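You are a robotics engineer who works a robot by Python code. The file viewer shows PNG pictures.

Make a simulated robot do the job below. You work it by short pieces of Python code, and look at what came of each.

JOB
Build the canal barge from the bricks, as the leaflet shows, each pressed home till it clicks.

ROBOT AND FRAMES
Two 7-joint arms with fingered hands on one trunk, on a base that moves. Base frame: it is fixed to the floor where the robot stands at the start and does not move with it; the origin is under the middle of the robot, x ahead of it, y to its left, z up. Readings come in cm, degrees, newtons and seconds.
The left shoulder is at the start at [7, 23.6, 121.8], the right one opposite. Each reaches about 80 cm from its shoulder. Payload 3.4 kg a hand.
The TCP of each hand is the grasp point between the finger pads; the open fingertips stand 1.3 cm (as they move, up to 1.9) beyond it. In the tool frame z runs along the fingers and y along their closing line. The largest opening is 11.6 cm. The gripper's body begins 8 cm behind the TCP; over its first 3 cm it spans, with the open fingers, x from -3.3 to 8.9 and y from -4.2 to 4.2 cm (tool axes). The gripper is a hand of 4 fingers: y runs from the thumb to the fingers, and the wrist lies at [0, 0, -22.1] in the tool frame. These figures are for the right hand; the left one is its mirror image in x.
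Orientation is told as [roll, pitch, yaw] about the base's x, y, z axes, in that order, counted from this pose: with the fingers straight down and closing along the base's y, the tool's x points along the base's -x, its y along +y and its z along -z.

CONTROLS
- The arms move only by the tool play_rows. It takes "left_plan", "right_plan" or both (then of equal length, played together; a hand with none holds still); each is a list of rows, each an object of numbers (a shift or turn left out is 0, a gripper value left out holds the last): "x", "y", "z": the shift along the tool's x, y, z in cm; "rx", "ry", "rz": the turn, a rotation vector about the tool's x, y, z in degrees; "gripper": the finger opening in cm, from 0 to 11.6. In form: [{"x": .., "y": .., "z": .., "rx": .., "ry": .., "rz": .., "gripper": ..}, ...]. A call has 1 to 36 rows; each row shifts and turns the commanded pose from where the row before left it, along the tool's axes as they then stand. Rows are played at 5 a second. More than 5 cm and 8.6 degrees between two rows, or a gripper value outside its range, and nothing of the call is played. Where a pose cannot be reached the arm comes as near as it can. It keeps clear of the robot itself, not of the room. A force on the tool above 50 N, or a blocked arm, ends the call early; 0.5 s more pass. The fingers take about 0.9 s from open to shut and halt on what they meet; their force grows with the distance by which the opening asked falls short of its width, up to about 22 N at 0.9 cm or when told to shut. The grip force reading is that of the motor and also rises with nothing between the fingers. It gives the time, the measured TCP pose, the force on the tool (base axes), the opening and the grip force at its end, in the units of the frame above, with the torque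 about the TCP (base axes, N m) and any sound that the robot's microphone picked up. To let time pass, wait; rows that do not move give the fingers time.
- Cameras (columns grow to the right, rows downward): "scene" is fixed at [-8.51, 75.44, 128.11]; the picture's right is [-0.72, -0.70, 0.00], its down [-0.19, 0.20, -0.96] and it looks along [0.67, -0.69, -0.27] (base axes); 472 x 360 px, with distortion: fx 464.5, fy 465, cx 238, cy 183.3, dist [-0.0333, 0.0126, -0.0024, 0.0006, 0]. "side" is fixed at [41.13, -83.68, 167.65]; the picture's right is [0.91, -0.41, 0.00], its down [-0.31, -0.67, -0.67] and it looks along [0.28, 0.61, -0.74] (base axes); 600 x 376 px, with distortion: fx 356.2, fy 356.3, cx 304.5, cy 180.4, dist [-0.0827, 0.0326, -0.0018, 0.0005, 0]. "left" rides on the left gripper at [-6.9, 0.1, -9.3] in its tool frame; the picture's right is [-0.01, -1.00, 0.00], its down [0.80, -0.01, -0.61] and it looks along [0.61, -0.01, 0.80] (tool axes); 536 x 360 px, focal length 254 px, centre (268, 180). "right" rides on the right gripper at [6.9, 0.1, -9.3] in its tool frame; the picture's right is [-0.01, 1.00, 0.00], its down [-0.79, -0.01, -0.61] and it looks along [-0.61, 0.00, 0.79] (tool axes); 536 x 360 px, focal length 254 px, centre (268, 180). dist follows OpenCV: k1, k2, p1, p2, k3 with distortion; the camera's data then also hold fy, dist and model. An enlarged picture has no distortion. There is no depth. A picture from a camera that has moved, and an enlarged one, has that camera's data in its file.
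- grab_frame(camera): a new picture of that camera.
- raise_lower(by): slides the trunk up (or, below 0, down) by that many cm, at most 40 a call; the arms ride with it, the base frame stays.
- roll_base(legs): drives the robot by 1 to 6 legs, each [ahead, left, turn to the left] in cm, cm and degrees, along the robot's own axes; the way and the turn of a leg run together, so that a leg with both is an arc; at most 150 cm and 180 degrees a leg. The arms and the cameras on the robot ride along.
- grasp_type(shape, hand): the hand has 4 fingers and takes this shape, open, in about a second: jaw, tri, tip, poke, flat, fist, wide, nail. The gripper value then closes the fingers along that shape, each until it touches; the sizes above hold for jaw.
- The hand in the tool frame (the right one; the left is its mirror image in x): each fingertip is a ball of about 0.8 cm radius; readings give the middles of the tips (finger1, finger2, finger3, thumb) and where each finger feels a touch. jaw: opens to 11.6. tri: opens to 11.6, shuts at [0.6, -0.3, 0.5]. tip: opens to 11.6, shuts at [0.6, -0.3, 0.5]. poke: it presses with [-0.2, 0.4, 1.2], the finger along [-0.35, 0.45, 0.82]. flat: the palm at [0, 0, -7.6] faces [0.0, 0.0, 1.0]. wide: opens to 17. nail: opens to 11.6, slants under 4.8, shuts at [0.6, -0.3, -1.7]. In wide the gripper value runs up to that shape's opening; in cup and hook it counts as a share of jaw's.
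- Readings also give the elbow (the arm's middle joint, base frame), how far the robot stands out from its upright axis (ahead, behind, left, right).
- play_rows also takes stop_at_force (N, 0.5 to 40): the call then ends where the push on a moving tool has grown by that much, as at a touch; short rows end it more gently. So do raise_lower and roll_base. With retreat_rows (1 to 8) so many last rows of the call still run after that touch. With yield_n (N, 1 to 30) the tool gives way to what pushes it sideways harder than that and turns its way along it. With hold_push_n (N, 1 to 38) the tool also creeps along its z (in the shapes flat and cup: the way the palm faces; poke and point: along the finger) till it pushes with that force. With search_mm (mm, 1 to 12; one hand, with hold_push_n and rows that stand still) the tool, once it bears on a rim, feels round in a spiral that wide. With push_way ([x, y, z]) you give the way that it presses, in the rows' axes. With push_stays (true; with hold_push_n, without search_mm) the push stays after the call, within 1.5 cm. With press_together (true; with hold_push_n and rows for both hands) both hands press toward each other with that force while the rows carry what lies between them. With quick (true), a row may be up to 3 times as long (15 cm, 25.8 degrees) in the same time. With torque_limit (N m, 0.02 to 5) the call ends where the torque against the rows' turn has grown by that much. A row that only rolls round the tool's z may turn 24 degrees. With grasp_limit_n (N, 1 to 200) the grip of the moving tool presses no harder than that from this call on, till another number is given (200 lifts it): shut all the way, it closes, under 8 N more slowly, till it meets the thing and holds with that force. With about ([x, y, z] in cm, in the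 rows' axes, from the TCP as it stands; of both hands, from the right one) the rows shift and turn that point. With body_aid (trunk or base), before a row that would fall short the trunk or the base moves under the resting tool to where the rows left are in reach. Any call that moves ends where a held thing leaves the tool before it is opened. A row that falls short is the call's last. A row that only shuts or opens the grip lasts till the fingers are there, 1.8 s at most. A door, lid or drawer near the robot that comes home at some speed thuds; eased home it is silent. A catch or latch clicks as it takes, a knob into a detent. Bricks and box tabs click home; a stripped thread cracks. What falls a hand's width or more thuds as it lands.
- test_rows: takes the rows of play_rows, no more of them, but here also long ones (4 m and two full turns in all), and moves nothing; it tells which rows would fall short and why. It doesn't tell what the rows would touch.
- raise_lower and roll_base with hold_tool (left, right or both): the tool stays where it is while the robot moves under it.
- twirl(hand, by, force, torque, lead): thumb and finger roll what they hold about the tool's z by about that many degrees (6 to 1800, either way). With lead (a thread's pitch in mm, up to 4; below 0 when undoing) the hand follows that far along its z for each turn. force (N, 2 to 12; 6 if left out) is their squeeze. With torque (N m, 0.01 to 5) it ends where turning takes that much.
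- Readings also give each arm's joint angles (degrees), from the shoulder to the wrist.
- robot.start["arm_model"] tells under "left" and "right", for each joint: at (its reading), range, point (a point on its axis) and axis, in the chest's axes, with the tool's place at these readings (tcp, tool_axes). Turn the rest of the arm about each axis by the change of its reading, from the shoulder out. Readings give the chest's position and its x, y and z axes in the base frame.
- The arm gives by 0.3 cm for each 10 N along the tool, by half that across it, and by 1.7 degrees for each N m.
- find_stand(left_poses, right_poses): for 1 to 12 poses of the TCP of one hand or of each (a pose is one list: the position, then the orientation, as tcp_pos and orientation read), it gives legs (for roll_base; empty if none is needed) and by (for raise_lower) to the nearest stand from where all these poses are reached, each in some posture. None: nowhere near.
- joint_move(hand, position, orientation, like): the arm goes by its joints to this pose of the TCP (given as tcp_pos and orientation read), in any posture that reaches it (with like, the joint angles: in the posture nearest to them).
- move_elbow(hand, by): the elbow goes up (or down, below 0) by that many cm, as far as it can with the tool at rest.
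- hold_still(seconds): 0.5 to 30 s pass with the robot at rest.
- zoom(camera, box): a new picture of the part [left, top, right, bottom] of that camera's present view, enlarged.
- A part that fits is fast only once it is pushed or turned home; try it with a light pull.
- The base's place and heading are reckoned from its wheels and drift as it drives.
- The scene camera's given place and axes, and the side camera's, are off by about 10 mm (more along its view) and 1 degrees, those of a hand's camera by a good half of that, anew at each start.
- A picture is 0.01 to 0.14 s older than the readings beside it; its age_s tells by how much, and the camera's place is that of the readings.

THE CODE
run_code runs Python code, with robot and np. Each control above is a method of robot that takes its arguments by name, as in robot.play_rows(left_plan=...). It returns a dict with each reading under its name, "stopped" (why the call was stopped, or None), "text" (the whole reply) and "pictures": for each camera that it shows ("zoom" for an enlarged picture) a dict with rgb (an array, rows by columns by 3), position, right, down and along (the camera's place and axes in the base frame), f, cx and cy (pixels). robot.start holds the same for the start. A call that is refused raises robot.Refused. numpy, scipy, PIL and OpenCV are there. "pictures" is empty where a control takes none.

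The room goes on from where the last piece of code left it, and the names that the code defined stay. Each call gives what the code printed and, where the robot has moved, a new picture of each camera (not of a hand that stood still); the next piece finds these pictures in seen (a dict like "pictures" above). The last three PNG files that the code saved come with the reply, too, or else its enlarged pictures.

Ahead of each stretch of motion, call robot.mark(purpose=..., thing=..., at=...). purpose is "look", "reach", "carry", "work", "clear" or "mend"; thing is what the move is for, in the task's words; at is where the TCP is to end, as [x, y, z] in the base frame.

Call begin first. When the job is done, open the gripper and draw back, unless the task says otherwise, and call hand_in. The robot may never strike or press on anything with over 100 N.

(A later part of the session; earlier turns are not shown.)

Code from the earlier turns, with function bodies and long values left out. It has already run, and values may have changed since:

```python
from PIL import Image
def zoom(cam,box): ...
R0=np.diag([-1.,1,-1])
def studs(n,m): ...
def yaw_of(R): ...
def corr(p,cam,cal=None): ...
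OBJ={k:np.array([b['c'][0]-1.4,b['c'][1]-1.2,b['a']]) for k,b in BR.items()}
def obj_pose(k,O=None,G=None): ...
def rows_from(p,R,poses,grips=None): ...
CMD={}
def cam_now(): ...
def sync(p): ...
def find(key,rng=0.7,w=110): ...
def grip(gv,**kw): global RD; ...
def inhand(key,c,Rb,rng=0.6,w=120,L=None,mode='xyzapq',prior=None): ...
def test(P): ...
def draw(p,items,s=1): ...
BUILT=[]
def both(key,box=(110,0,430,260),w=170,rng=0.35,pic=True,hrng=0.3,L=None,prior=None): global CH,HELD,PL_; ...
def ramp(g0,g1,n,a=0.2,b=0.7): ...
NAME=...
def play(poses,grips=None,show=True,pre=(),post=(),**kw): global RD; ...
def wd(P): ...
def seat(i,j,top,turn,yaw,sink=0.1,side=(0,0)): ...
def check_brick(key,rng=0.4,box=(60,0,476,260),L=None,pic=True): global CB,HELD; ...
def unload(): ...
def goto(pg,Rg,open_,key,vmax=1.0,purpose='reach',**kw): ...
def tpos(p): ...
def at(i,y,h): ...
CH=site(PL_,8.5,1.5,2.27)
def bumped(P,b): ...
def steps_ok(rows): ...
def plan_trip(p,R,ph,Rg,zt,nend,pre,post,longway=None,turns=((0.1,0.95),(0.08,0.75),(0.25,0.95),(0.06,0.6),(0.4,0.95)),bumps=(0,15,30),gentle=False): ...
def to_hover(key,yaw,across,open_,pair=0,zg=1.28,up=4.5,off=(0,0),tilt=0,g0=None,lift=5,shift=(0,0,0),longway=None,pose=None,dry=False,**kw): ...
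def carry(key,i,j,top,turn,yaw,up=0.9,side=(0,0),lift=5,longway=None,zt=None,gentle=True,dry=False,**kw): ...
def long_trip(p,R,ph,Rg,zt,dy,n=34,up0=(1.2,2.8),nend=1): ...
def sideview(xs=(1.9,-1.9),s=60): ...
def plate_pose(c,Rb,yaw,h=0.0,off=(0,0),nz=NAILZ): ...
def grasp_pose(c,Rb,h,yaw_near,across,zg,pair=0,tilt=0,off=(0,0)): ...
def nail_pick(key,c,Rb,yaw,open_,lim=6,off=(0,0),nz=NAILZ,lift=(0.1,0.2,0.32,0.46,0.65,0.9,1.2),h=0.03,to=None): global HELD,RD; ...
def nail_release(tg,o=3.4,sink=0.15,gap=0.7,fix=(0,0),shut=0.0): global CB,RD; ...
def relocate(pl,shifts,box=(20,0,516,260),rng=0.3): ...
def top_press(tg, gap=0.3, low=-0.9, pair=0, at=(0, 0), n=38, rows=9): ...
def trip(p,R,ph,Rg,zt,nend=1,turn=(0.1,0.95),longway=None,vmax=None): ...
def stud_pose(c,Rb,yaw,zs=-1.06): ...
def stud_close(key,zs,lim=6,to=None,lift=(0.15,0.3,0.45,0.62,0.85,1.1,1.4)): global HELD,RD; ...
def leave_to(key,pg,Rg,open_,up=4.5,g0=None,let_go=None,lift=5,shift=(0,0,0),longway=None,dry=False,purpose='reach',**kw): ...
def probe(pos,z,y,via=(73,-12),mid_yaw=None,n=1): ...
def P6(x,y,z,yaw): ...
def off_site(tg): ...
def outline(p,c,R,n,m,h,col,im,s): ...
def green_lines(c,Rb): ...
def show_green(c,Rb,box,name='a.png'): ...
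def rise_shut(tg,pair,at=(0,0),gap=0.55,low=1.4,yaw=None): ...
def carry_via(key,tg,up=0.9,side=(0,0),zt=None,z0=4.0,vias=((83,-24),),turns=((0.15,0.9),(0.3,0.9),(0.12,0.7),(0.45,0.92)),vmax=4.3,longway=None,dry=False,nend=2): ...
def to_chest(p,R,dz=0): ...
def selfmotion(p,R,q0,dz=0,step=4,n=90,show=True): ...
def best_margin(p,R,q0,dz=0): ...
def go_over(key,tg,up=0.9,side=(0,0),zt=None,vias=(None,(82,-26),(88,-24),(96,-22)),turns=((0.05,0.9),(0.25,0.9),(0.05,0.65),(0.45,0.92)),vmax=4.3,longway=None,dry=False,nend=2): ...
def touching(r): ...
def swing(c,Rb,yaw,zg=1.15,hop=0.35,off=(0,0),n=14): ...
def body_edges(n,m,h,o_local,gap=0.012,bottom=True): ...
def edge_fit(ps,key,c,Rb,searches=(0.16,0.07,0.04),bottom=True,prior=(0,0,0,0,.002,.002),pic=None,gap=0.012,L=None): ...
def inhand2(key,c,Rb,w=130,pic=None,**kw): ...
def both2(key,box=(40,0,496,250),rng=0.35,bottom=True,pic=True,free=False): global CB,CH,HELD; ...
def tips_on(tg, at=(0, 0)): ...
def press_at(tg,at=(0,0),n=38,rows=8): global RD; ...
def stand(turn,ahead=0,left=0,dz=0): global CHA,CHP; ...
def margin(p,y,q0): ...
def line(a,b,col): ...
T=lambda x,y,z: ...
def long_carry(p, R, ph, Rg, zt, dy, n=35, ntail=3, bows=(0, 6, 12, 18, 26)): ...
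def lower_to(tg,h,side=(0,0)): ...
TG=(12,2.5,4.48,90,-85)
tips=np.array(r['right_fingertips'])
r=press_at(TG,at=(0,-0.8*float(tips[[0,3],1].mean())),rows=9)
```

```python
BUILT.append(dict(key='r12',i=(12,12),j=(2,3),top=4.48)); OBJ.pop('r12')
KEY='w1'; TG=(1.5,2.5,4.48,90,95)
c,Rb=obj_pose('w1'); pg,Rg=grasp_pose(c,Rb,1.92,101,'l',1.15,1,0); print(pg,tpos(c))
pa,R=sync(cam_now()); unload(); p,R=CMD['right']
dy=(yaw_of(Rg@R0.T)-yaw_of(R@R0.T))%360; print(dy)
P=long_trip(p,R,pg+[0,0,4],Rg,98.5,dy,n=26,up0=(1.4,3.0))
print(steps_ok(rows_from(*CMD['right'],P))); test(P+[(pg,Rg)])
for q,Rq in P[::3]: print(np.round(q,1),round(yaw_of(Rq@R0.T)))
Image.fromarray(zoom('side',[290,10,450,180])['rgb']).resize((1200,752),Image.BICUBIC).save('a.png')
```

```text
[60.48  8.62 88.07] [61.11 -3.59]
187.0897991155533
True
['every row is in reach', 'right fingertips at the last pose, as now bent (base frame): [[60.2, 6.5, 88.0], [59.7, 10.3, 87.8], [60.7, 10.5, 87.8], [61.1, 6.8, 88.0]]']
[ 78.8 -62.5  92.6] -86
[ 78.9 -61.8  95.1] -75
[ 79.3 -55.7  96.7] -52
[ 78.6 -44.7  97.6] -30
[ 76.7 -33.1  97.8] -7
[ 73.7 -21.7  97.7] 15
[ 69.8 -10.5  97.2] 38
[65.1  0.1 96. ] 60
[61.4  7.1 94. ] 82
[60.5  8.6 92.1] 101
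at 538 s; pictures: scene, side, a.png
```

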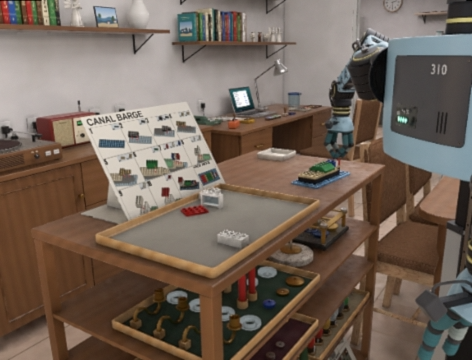

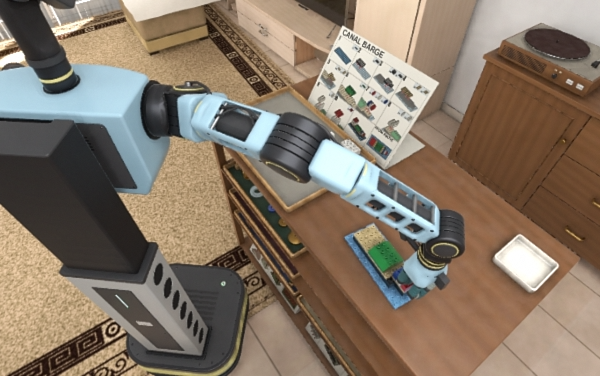

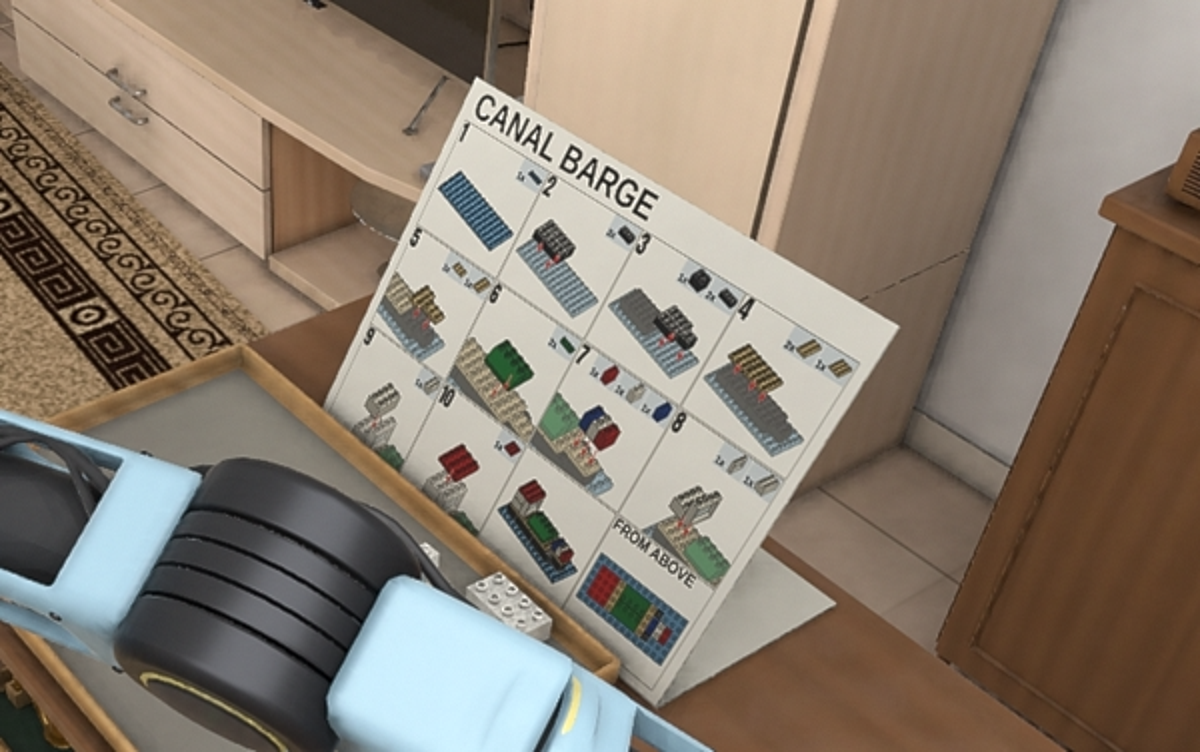

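```python
robot.mark(purpose='reach',thing=NAME['w1'],at=pg.round(1).tolist())
r=play(P,ramp(0,7.3,len(P),0.35,0.8))
c,Rb,ps=find('w1')
Image.fromarray(draw(corr(zoom('right',[110,0,450,228]),'right'),[(c,Rb,studs(4,2),(255,0,0))],1.6)).save('a.png')
Image.fromarray(zoom('side',[368,100,408,145])['rgb']).resize((1200,752),Image.BICUBIC).save('b.png')
```

```text
time_s: 545.1 | right_tcp_pos: [60.56, 8.5, 92.18] | right_orientation: [0.2, -0.3, 101.0] | right_contact_force: [0.9, 0.1, -0.9] | right_wrist_torque: [-0.02, 0.02, 0.03] | right_finger_gap: 7.28 | right_grip_force: 0.0 | right_fingertips: [[1.86, 4.4, 0.51], [-1.93, 4.38, 0.56], [-1.9, -4.4, 0.52], [1.86, -4.53, 0.47]] | right_joint angles: [-55.4, 132.6, 32.8, 118.0, -81.1, 54.0, 106.9] | right joints allow a turn about the tool's z of: [70.0, -280.0]
   reading - command [ 0.08 -0.12  0.11] [ 0.26  0.25 -0.14]
w1 studs 8 at [60.83  6.77 88.69] yaw -168.15 vs map [-0.01  0.02 -0.01] 0.71 res 0.0016
at 545 s; pictures: scene, right, side, a.png, b.png
```

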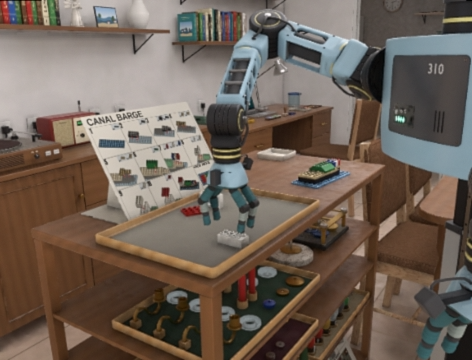

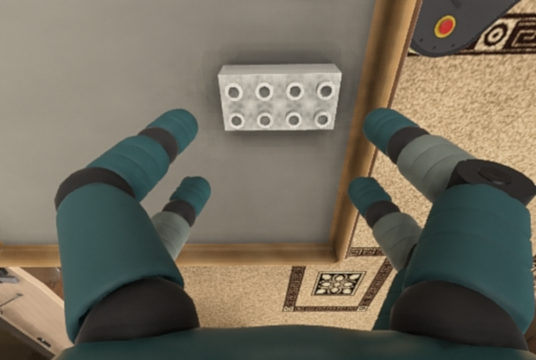

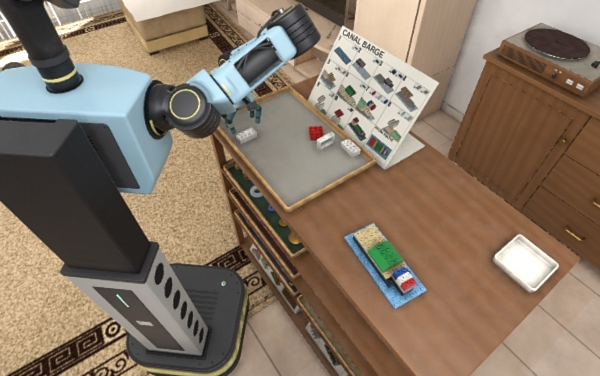

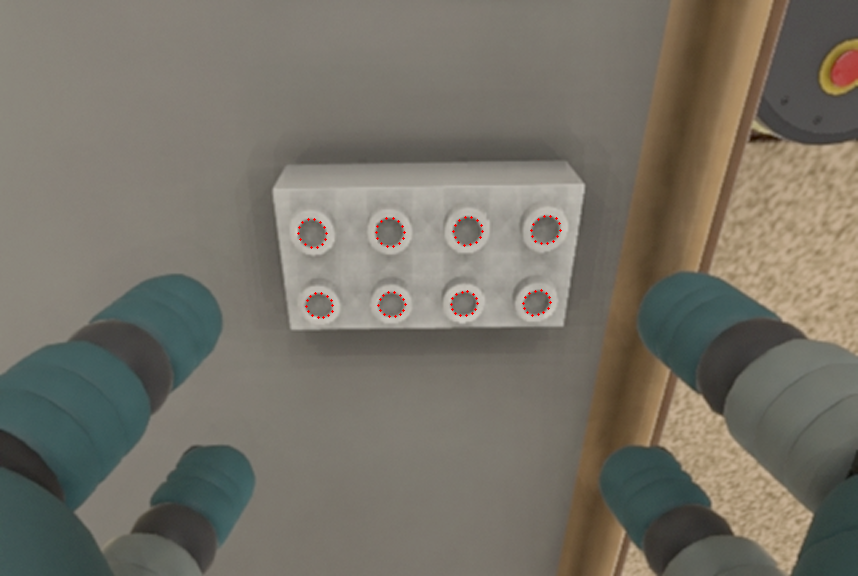

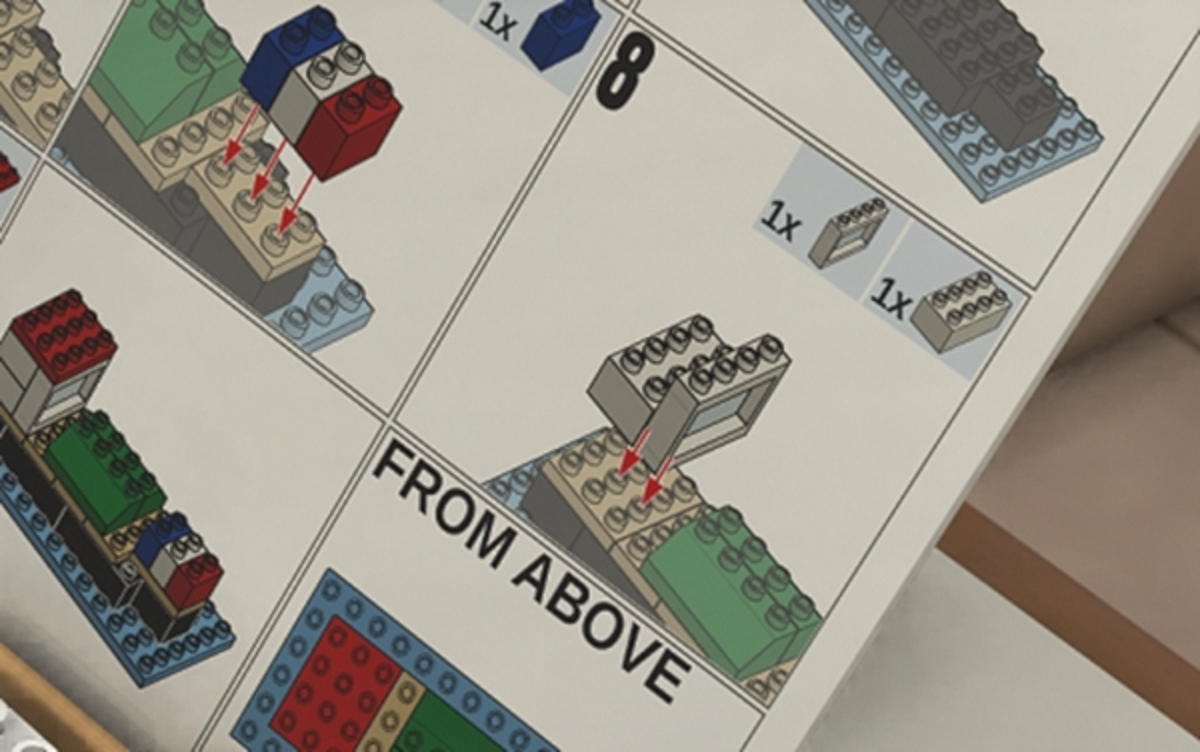

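```python
pg,Rg=grasp_pose(c,Rb,1.92,101,'l',1.13,1,0)
r=goto(pg,Rg,7.3,'w1')
assert r['stopped'] is None and np.linalg.norm(r['right_contact_force'])<3 and not touching(r)
r=grip(5.3)
t,R=sync(cam_now()); HELD,ps=inhand('w1',c,Rb)
P=carry_via('w1',TG,up=0.8,side=(0,0),z0=6,zt=96,nend=3,vias=(None,(80,-20),(88,-18)),dry=True)
for p,R in P[::-2][::-1]: print(np.round(p,1),round(yaw_of(R@R0.T),1))
Image.fromarray(zoom('right',[110,0,450,228])['rgb']).save('a.png')
```

```text
time_s: 546.7 | right_tcp_pos: [60.6, 8.8, 88.13] | right_orientation: [0.0, 0.0, 101.7] | right_contact_force: [-0.3, 0.5, 0.3] | right_wrist_torque: [0.01, 0.03, 0.02] | right_finger_gap: 7.28 | right_grip_force: 0.0 | right_fingertips: [[1.86, 4.4, 0.51], [-1.93, 4.38, 0.56], [-1.9, -4.4, 0.52], [1.86, -4.53, 0.47]] | right_joint angles: [-62.4, 136.6, 32.0, 114.3, -84.6, 48.6, 108.8] | right joints allow a turn about the tool's z of: [60.0, -280.0]
   reading - command [0.16 0.17 0.09] [-0.   -0.   -0.15]
time_s: 548.2 | right_tcp_pos: [60.6, 8.78, 88.11] | right_orientation: [0.0, 0.0, 101.6] | right_contact_force: [-0.6, 0.5, 1.0] | right_mean force: [0.07, 0.1, 0.03] | right_wrist_torque: [0.01, 0.0, -0.02] | right_finger_gap: 5.11 | right_grip_force: 2.5 | right_fingertips: [[1.98, 3.93, 0.49], [-1.95, 2.74, 0.48], [-1.96, -2.37, 0.33], [1.91, -3.61, 0.37]] | right_touch: [[1.83, 3.3, 0.57], -, -, [1.87, -3.01, 0.37]] | right_joint angles: [-62.4, 136.6, 31.9, 114.3, -84.7, 48.5, 108.8] | right joints allow a turn about the tool's z of: [60.0, -280.0]
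held: studs 8 res 0.0016 in tool [ 1.98  0.14 -0.66] lean [  -0.52    0.36 -168.29] world [60.81  6.79 88.77]
via None turn (0.15, 0.9) rows 20 slope toward [1. 0. 0.]
[60.5  8.8 89.3] 101.6
[60.9  7.6 90.7] 101.6
[62.6  2.5 92.3] 101.5
[65.3 -5.3 93.6] 100.5
[ 67.9 -13.3  94.5] 99.1
[ 70.6 -21.3  95.1] 97.7
[ 73.3 -29.3  95.5] 96.4
[ 76.  -37.2  95.6] 95.1
[ 77.5 -41.8  93.8] 94.6
[ 77.5 -41.9  91.9] 94.6
at 548 s; pictures: scene, right, side, a.png
```

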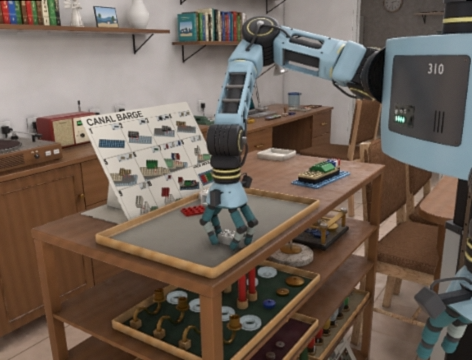

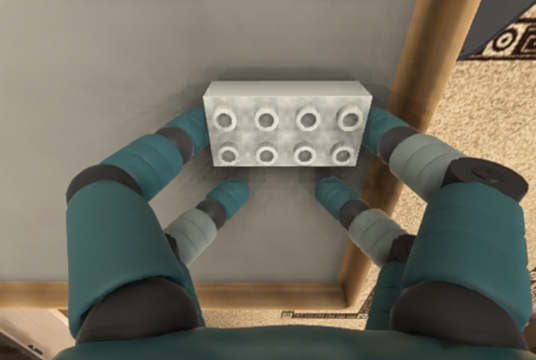

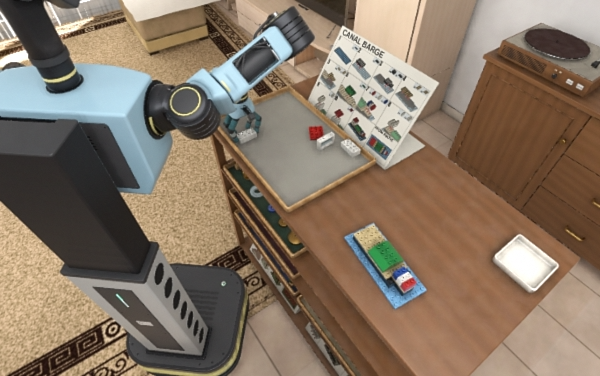

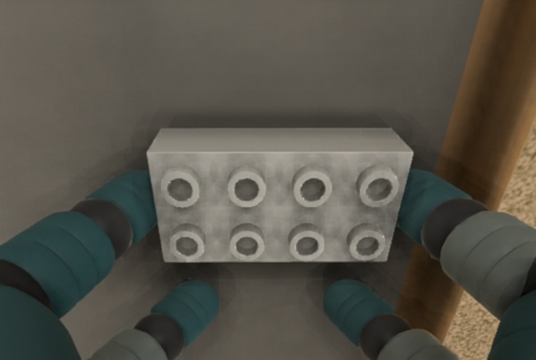

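```python
r=carry_via('w1',TG,up=0.8,side=(0,0),z0=6,zt=96,nend=3,vias=(None,(80,-20),(88,-18)))
both('w1',box=(40,0,496,250)); print('off',off_site(TG))
```

```text
via None turn (0.15, 0.9) rows 20 slope toward [1. 0. 0.]
time_s: 554.0 | right_tcp_pos: [77.69, -41.9, 91.95] | right_orientation: [0.3, 0.5, 95.1] | right_contact_force: [-0.1, 0.1, 0.2] | right_wrist_torque: [0.0, 0.02, -0.01] | right_finger_gap: 5.22 | right_grip_force: 2.4 | right_fingertips: [[1.91, 4.05, 0.47], [-1.86, 2.92, 0.42], [-1.85, -2.82, 0.42], [1.93, -3.52, 0.48]] | right_touch: [[1.89, 3.37, 0.5], -, -, [1.95, -3.03, 0.5]] | right_joint angles: [42.8, 139.7, -102.4, 106.0, -58.5, 42.4, 5.3] | right joints allow a turn about the tool's z of: [250.0, -180.0]
   reading - command [ 0.15 -0.04  0.02] [-0.03 -0.03  0.49]
model: studs 8 res 0.0062 moved [ 0.04 -0.29 -0.02] lean [ -0.05  -0.02 -85.33]
held: studs 8 res 0.0018 in tool [ 2.    0.16 -0.63] lean [   0.08    0.15 -174.92] world [ 77.58 -43.83  92.71]
brick at i,j,top 1.3116189851955697 2.496731454810997 5.805 turn [-89.6    0.2    0.06]
off [-0.3  -0.01  1.32]
at 554 s; pictures: scene, right, side, a.png
```

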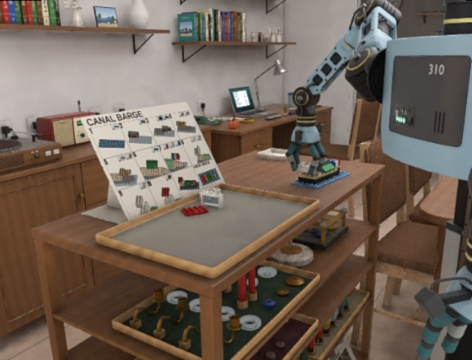

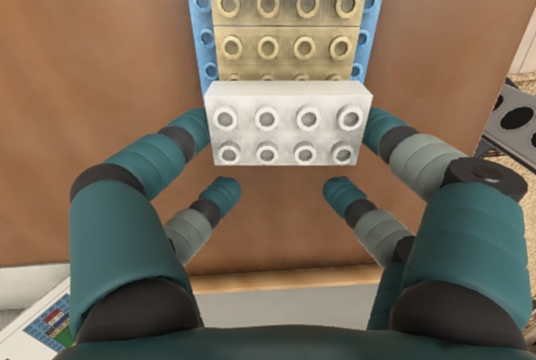

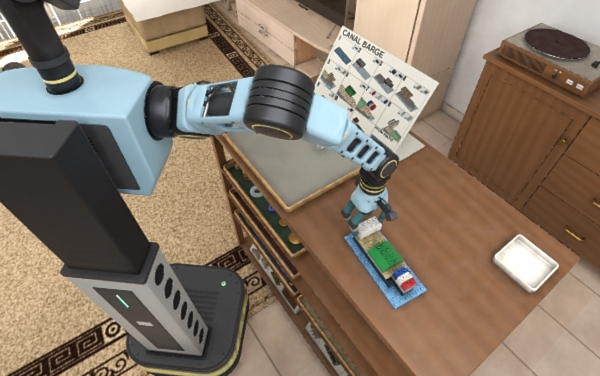

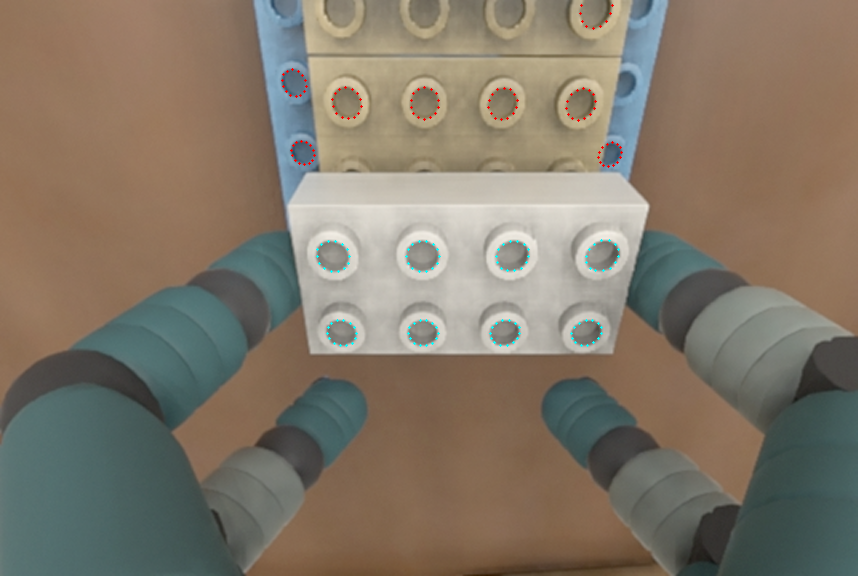

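```python
robot.mark(purpose='carry',thing=NAME['w1'],at=np.round(CMD['right'][0]+[0,-0.3,-1],1).tolist())
r=seat(*TG,sink=0.08)
both('w1',box=(140,0,420,190),w=130); print('off',off_site(TG))
```

```text
time_s: 555.7 | right_tcp_pos: [77.83, -42.01, 91.29] | right_orientation: [0.2, 0.3, 94.6] | right_contact_force: [-0.4, 0.2, 0.8] | right_wrist_torque: [0.01, 0.03, 0.0] | right_finger_gap: 5.44 | right_grip_force: 3.4 | right_fingertips: [[1.91, 4.05, 0.47], [-1.95, 3.38, 0.49], [-1.98, -3.13, 0.55], [1.87, -3.51, 0.54]] | right_touch: [[1.9, 3.39, 0.51], -, -, [1.92, -2.96, 0.42]] | right_joint angles: [43.4, 138.2, -103.9, 104.7, -58.3, 41.3, 5.2] | right joints allow a turn about the tool's z of: [250.0, -180.0]
   reading - command [0.22 0.12 0.3 ] [ 0.13 -0.1  -0.01]
model: studs 11 res 0.0046 moved [ 0.07 -0.02  0.01] lean [ -0.07  -0.03 -85.54]
held: studs 8 res 0.0014 in tool [ 2.01  0.18 -0.65] lean [  -0.3    -0.23 -175.48] world [ 77.71 -44.14  91.79]
brick at i,j,top 1.4979242467162948 2.5017379145024745 4.87 turn [-89.94  -0.16  -0.33]
off [-0.    0.    0.39]
at 556 s; pictures: scene, right, side, a.png
```

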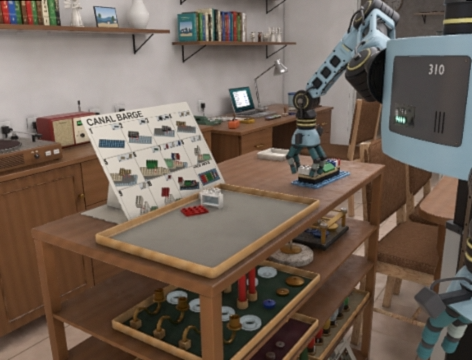

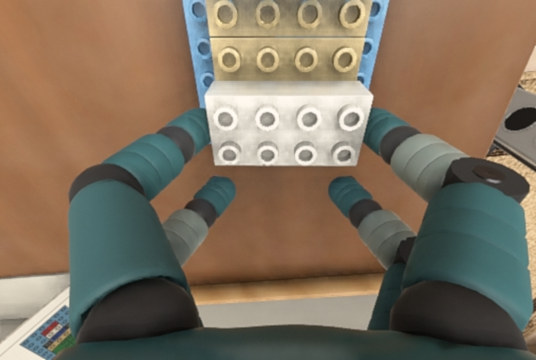

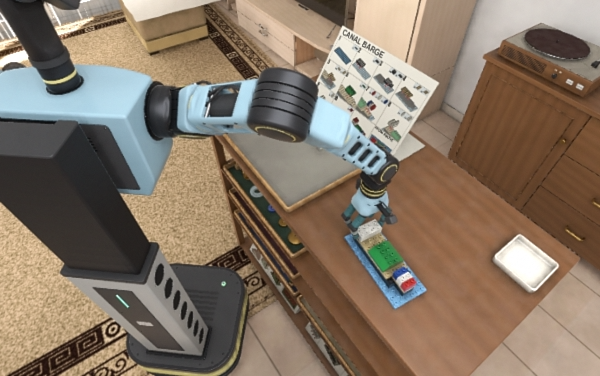

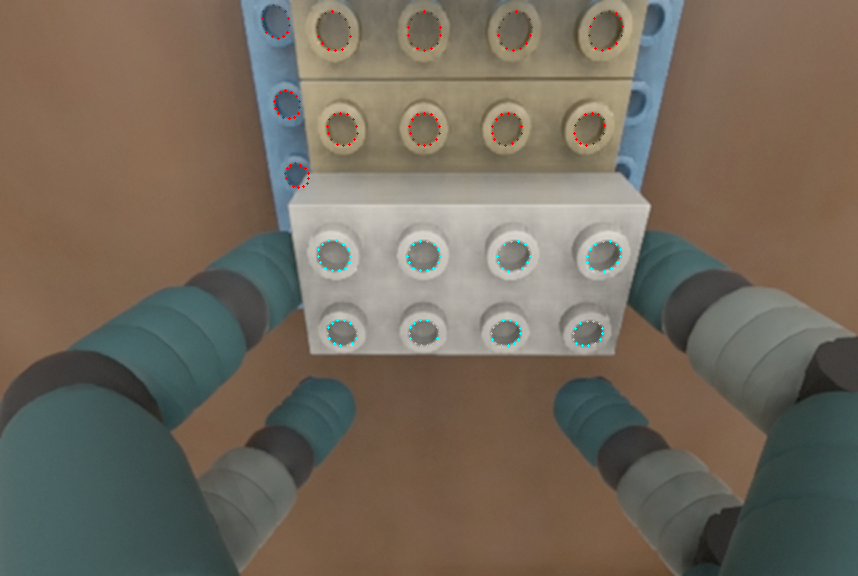

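```python
robot.mark(purpose='work',thing=NAME['w1'],at=np.round(CMD['right'][0]+[0,0,1.5],1).tolist())
CB=(CH[0].copy(),CH[1].copy())
r=grip(7.6); assert not touching(r)
check_brick('w1',box=(140,0,420,190)); print('off',off_site(TG))
if np.abs(off_site(TG)[:2]).max()<0.06 and off_site(TG)[2]<0.42:
    r=rise_shut(TG,1,gap=0.5)
    both(None,box=(140,0,420,190),w=130,pic=False); print('tips',tips_on(TG))
    Image.fromarray(zoom('right',[170,30,410,191])['rgb']).resize((1072,720),Image.BICUBIC).save('b.png')
```

```text
time_s: 556.8 | right_tcp_pos: [77.83, -42.0, 91.29] | right_orientation: [0.2, 0.3, 94.6] | right_contact_force: [0.0, 1.2, -0.3] | right_mean force: [0.01, -0.12, 0.24] | right_wrist_torque: [0.0, 0.01, -0.01] | right_finger_gap: 7.69 | right_grip_force: 0.0 | right_fingertips: [[1.95, 4.72, 0.52], [-1.94, 4.62, 0.45], [-1.93, -4.61, 0.44], [1.97, -4.59, 0.5]] | right_joint angles: [43.4, 138.2, -103.9, 104.7, -58.3, 41.3, 5.2] | right joints allow a turn about the tool's z of: [250.0, -180.0]
model: studs 11 res 0.0044 moved [-0.   -0.    0.01] lean [ -0.08  -0.04 -85.53]
held: studs 8 res 0.0013 in tool [ 2.01  0.18 -0.65] lean [  -0.23   -0.41 -175.47] world [ 77.71 -44.14  91.78]
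brick at i,j,top 1.4963182877874441 2.5034195170198603 4.854 turn [-89.93  -0.32  -0.27]
off [-0.01  0.01  0.37]
time_s: 561.1 | right_tcp_pos: [77.56, -42.27, 93.66] | right_orientation: [-0.1, 0.1, 94.6] | right_contact_force: [0.1, 0.1, -1.2] | right_wrist_torque: [0.0, -0.02, 0.02] | right_finger_gap: 0.01 | right_grip_force: 21.7 | right_fingertips: [[1.87, 0.57, 0.45], [-1.92, 0.58, 0.36], [-1.94, -0.62, 0.42], [1.95, -0.53, 0.54]] | right_joint angles: [42.7, 142.4, -101.2, 106.7, -56.9, 44.0, 3.8] | right joints allow a turn about the tool's z of: [250.0, -180.0]
   reading - command [ 0.   -0.01  0.  ] [-0.09 -0.11  0.06]
model: studs 12 res 0.0052 moved [ 0.16  0.04 -0.04] lean [ -0.02  -0.   -85.37]
tips [-0.09 -0.03  1.45]
at 561 s; pictures: scene, right, side, a.png, b.png
```

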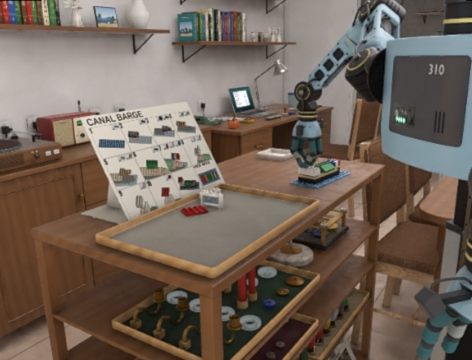

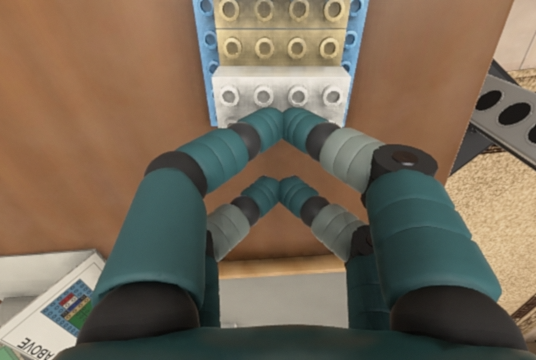

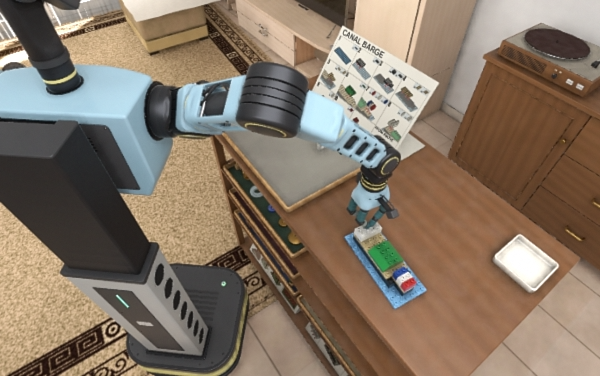

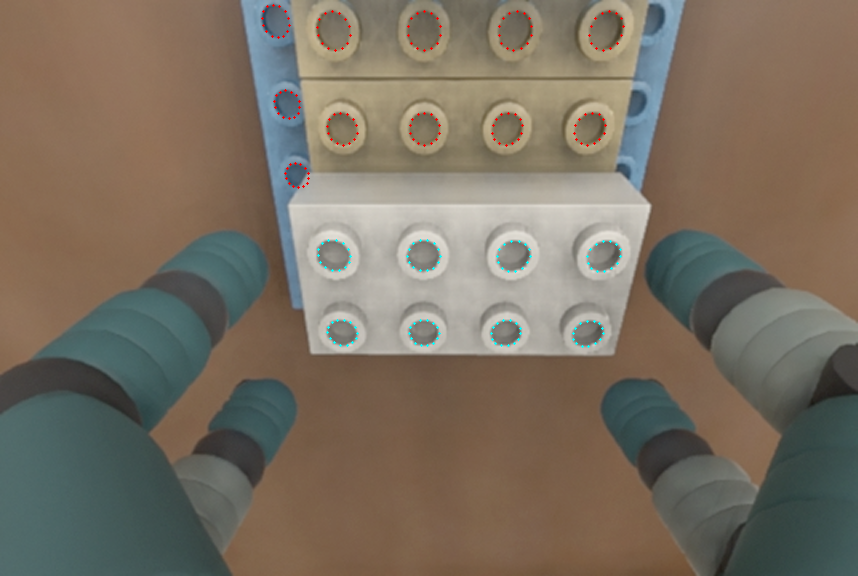

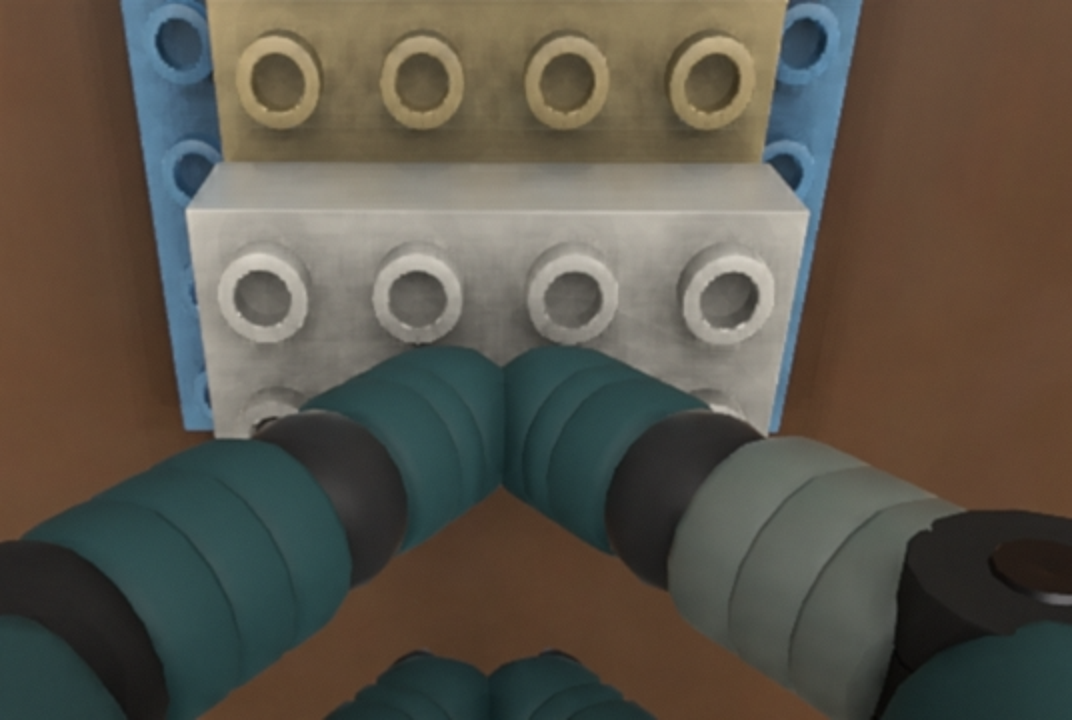

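```python
r=press_at(TG,rows=9)
check_brick('w1',box=(140,0,420,190),rng=0.5); print('off',off_site(TG),'tips',tips_on(TG))
Image.fromarray(zoom('scene',[293,148,343,186])['rgb']).resize((944,720),Image.BICUBIC).save('b.png')
```

```text
time_s: 563.2 | right_tcp_pos: [77.46, -42.15, 92.64] | right_orientation: [-0.3, 1.6, 94.3] | right_contact_force: [-5.2, 3.5, 37.6] | right_mean force: [-3.14, 1.53, 26.23] | right_wrist_torque: [-0.7, 0.06, -0.08] | right_finger_gap: 0.01 | right_grip_force: 21.8 | right_fingertips: [[1.94, 0.42, 0.29], [-1.88, 0.36, 0.4], [-1.94, -0.58, 0.41], [1.82, -0.51, 0.4]] | right_joint angles: [41.8, 139.3, -102.3, 105.1, -57.9, 42.2, 5.3] | right joints allow a turn about the tool's z of: [250.0, -180.0] | heard: click
model: studs 12 res 0.0043 moved [-0.01 -0.12  0.03] lean [ -0.09  -0.07 -85.38]
held: studs 4 res 0.0058 in tool [ 1.92 -0.18  1.28] lean [  -0.26   -0.12 -175.35] world [ 77.83 -44.25  91.39]
brick at i,j,top 1.5127662926737706 2.4977941403802983 4.483 turn [-89.97  -0.04  -0.33]
off [ 0.02 -0.    0.  ] tips [-0.03 -0.19  0.49]
at 563 s; pictures: scene, right, side, a.png, b.png
```

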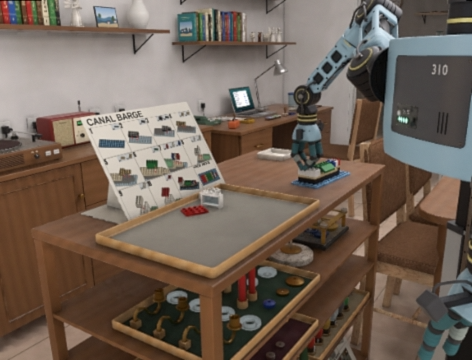

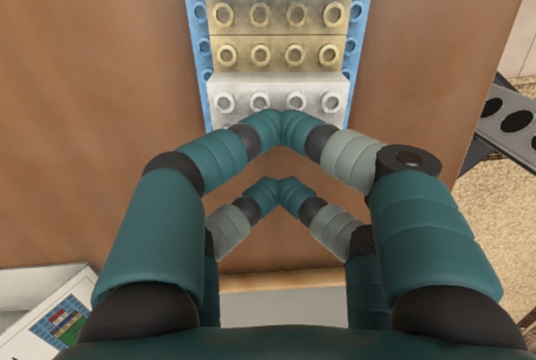

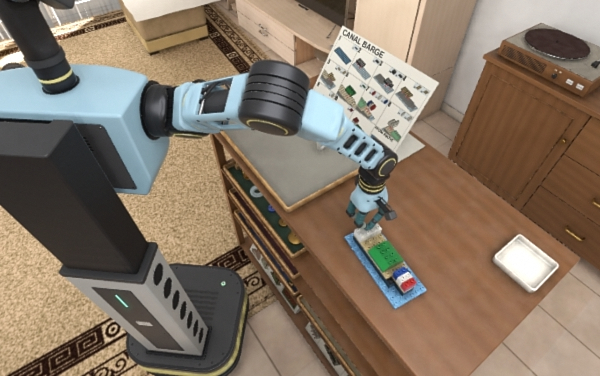

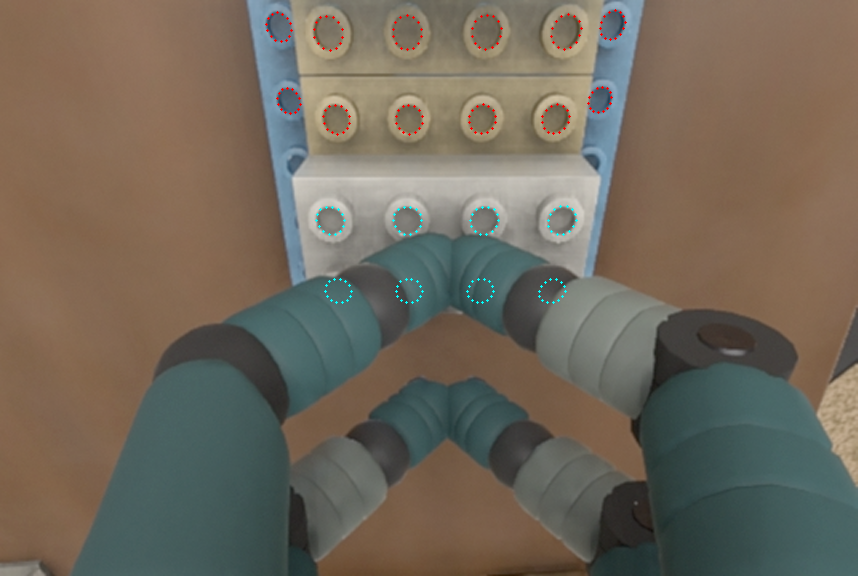

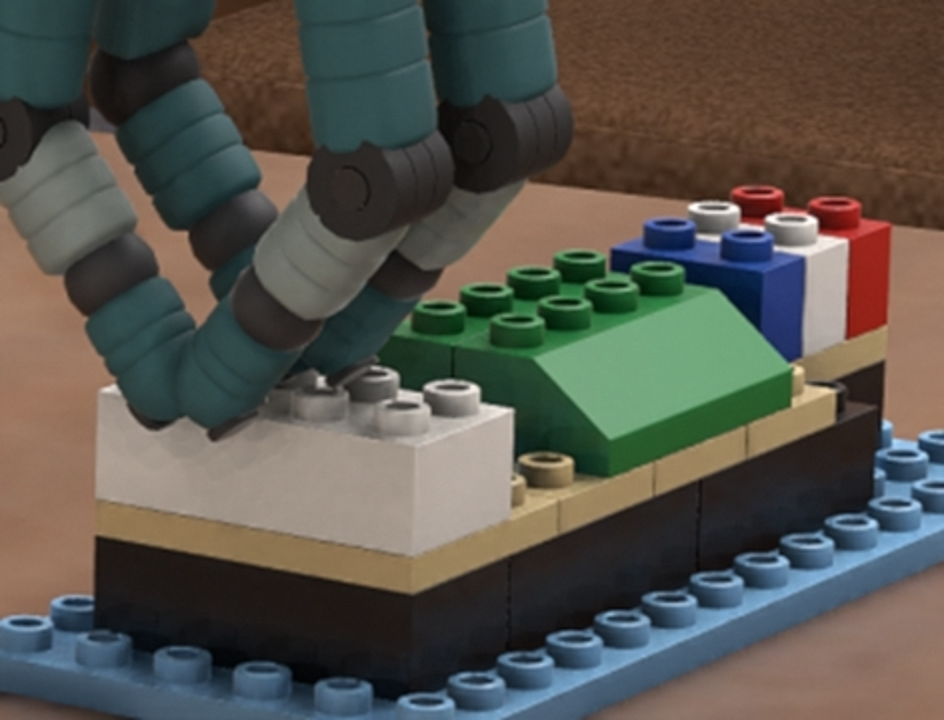

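```python
BUILT.append(dict(key='w1',i=(1,2),j=(1,4),top=4.48)); OBJ.pop('w1')
KEY='win'; TG=(3,2.5,6.40,90,95)
c,Rb=obj_pose('win'); pg,Rg=grasp_pose(c,Rb,3.84,106,'l',2.2,1,-15); print(pg,Rg[:,2])
P=leave_to('win',pg,Rg,7.5,up=4.2,g0=0.0,lift=4.5,dry=True)
for p,R in P[::2]: print(np.round(p,1),round(yaw_of(R@R0.T),1))
r=leave_to('win',pg,Rg,7.5,up=4.2,g0=0.0,lift=4.5)
c,Rb,ps=find('win')
Image.fromarray(draw(corr(zoom('right',[110,0,450,228]),'right'),[(c,Rb,studs(4,1),(255,0,0))],1.6)).save('a.png')
Image.fromarray(zoom('scene',[175,178,235,224])['rgb']).resize((944,720),Image.BICUBIC).save('b.png')
```

```text
[83.1  -5.52 89.59] [-0.07  0.25 -0.97]
turn (0.1, 0.95) bump 0 rows 14
[ 77.6 -42.4  91.7] 94.6
[ 77.8 -40.9  95.8] 95.1
[ 78.9 -33.4  97.5] 97.2
[ 80.1 -25.5  97.5] 99.7
[ 81.3 -17.5  97.1] 102.2
[82.5 -9.9 96. ] 104.6
[83.1 -5.7 94.3] 105.7
turn (0.1, 0.95) bump 0 rows 14
time_s: 567.4 | right_tcp_pos: [83.33, -5.46, 94.09] | right_orientation: [0.1, -15.3, 105.6] | right_contact_force: [0.0, 0.0, -0.8] | right_wrist_torque: [0.02, 0.0, 0.01] | right_finger_gap: 7.56 | right_grip_force: 0.0 | right_fingertips: [[1.88, 4.52, 0.47], [-1.85, 4.55, 0.48], [-1.92, -4.51, 0.52], [1.96, -4.5, 0.48]] | right_joint angles: [22.9, 103.8, -46.2, 98.6, -67.4, 56.3, 38.9] | right joints allow a turn about the tool's z of: [190.0, -210.0]
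   reading - command [0.23 0.06 0.3 ] [ 0.26  0.17 -0.13]
win studs 4 at [83.57 -7.2  90.69] yaw -164.21 vs map [ 0.   -0.05  0.07] 0.03 res 0.0009
at 567 s; pictures: scene, right, side, a.png, b.png
```

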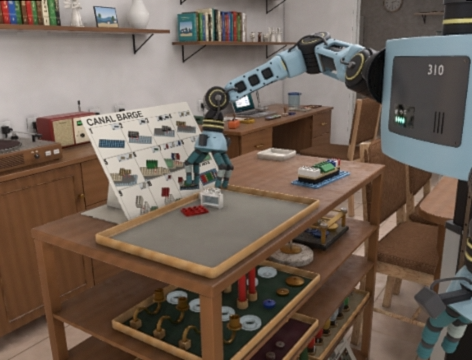

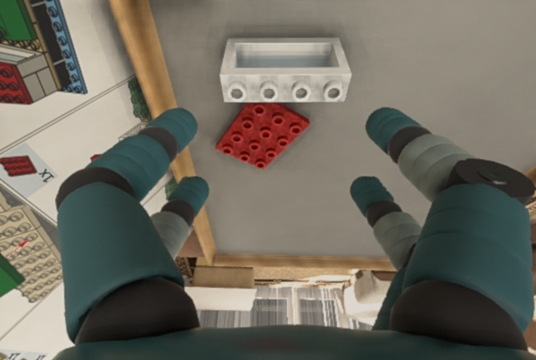

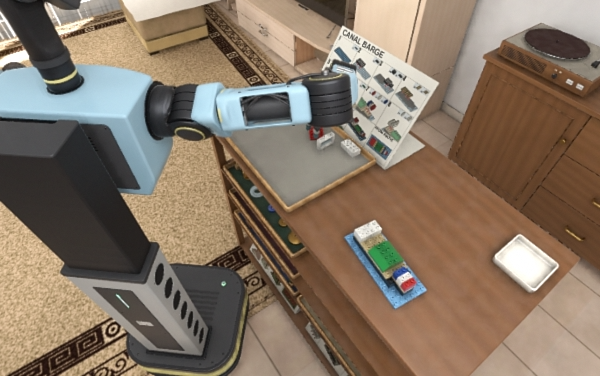

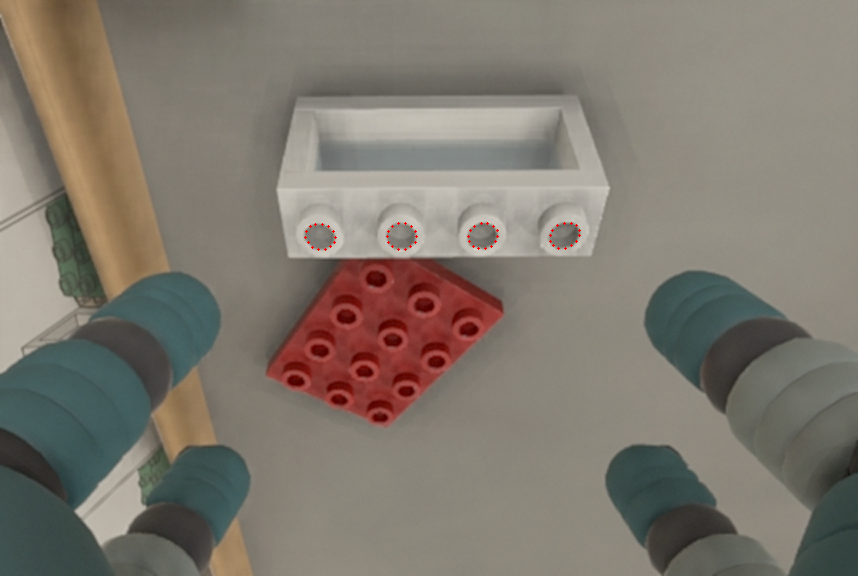

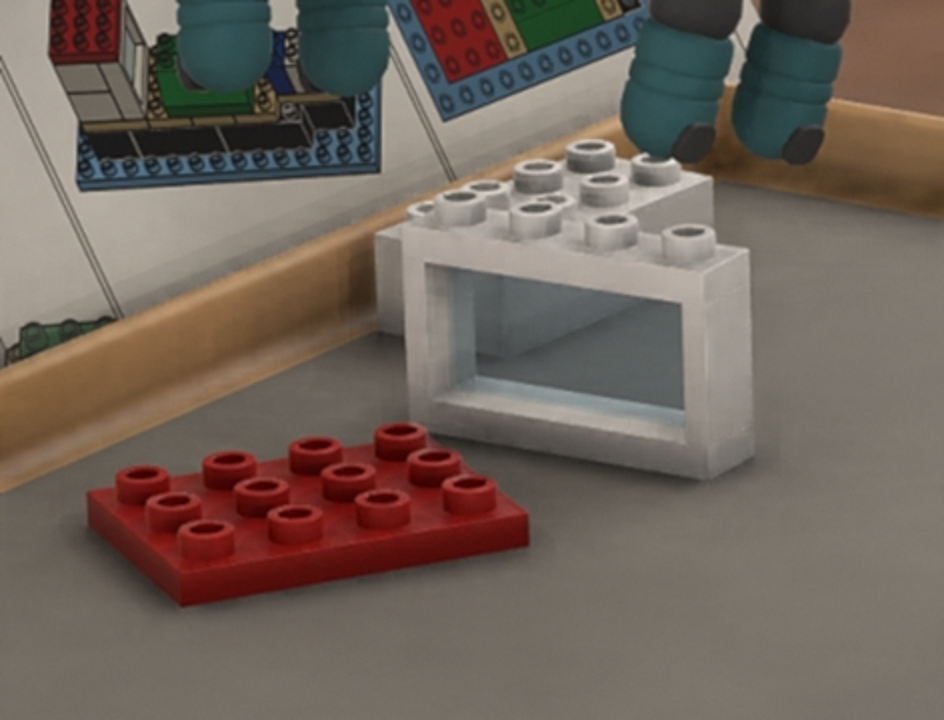

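```python
pg,Rg=grasp_pose(c,Rb,3.84,106,'l',2.15,1,-15)
r=goto(pg,Rg,7.5,'win',vmax=1.2)
assert r['stopped'] is None and np.linalg.norm(r['right_contact_force'])<3 and not touching(r)
HELD=inhand2('win',c,Rb,w=150,pic=[150,50,410,225]); t,R=CMD['right']; c=t+R@HELD[0]; Rb=R@HELD[1]
e=Rb.T@(t+R@np.array([1.9,0,0.5])-c); print('pair in window',e+[0,0,4.2])
d=-Rb@np.array([e[0],e[1],0])
if abs(e[1])>0.14: r=play([(t+d,R)]*2,post=[dict(gripper=5.2)])
else: r=grip(5.2)
HELD=inhand2('win',c,Rb,w=150,pic=[150,50,410,225]); t,R=CMD['right']; print('pair in window',HELD[1].T@(np.array([1.9,0,0.5])-HELD[0])+[0,0,4.2])
```

```text
time_s: 569.0 | right_tcp_pos: [82.95, -5.44, 89.62] | right_orientation: [-0.1, -15.0, 105.6] | right_contact_force: [0.2, 0.2, 0.0] | right_wrist_torque: [-0.02, -0.01, 0.01] | right_finger_gap: 7.56 | right_grip_force: 0.1 | right_fingertips: [[1.88, 4.52, 0.47], [-1.85, 4.55, 0.48], [-1.92, -4.51, 0.52], [1.96, -4.5, 0.48]] | right_joint angles: [20.4, 99.4, -48.7, 97.0, -71.3, 51.2, 39.4] | right joints allow a turn about the tool's z of: [200.0, -210.0]
   reading - command [-0.15  0.12  0.01] [ 0.03 -0.09 -0.21]
edges 114 good 110 median 0.0049 studs 4
held: in tool [ 1.49 -0.09 -1.53] lean [  -0.26    0.17 -164.21] world [83.63 -7.26 90.66]
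pair in window [ 0.09 -0.12  2.13]
time_s: 570.3 | right_tcp_pos: [82.94, -5.44, 89.6] | right_orientation: [-0.1, -15.0, 105.6] | right_contact_force: [0.1, -0.1, 0.0] | right_mean force: [-0.04, 0.17, -0.11] | right_wrist_torque: [-0.02, 0.01, -0.02] | right_finger_gap: 4.91 | right_grip_force: 2.9 | right_fingertips: [[1.9, 3.74, 0.54], [-1.9, 1.99, 0.2], [-1.91, -1.89, 0.17], [1.99, -3.57, 0.43]] | right_touch: [[1.9, 3.3, 0.52], -, -, [1.97, -3.13, 0.33]] | right_joint angles: [20.3, 99.4, -48.7, 97.1, -71.3, 51.1, 39.4] | right joints allow a turn about the tool's z of: [200.0, -210.0]
edges 114 good 98 median 0.0037 studs 4
held: in tool [ 1.49  0.09 -1.65] lean [  -0.29    0.75 -164.42] world [83.45 -7.33 90.76]
pair in window [-0.07 -0.15  2.01]
at 570 s; pictures: scene, right, side, b.png
```

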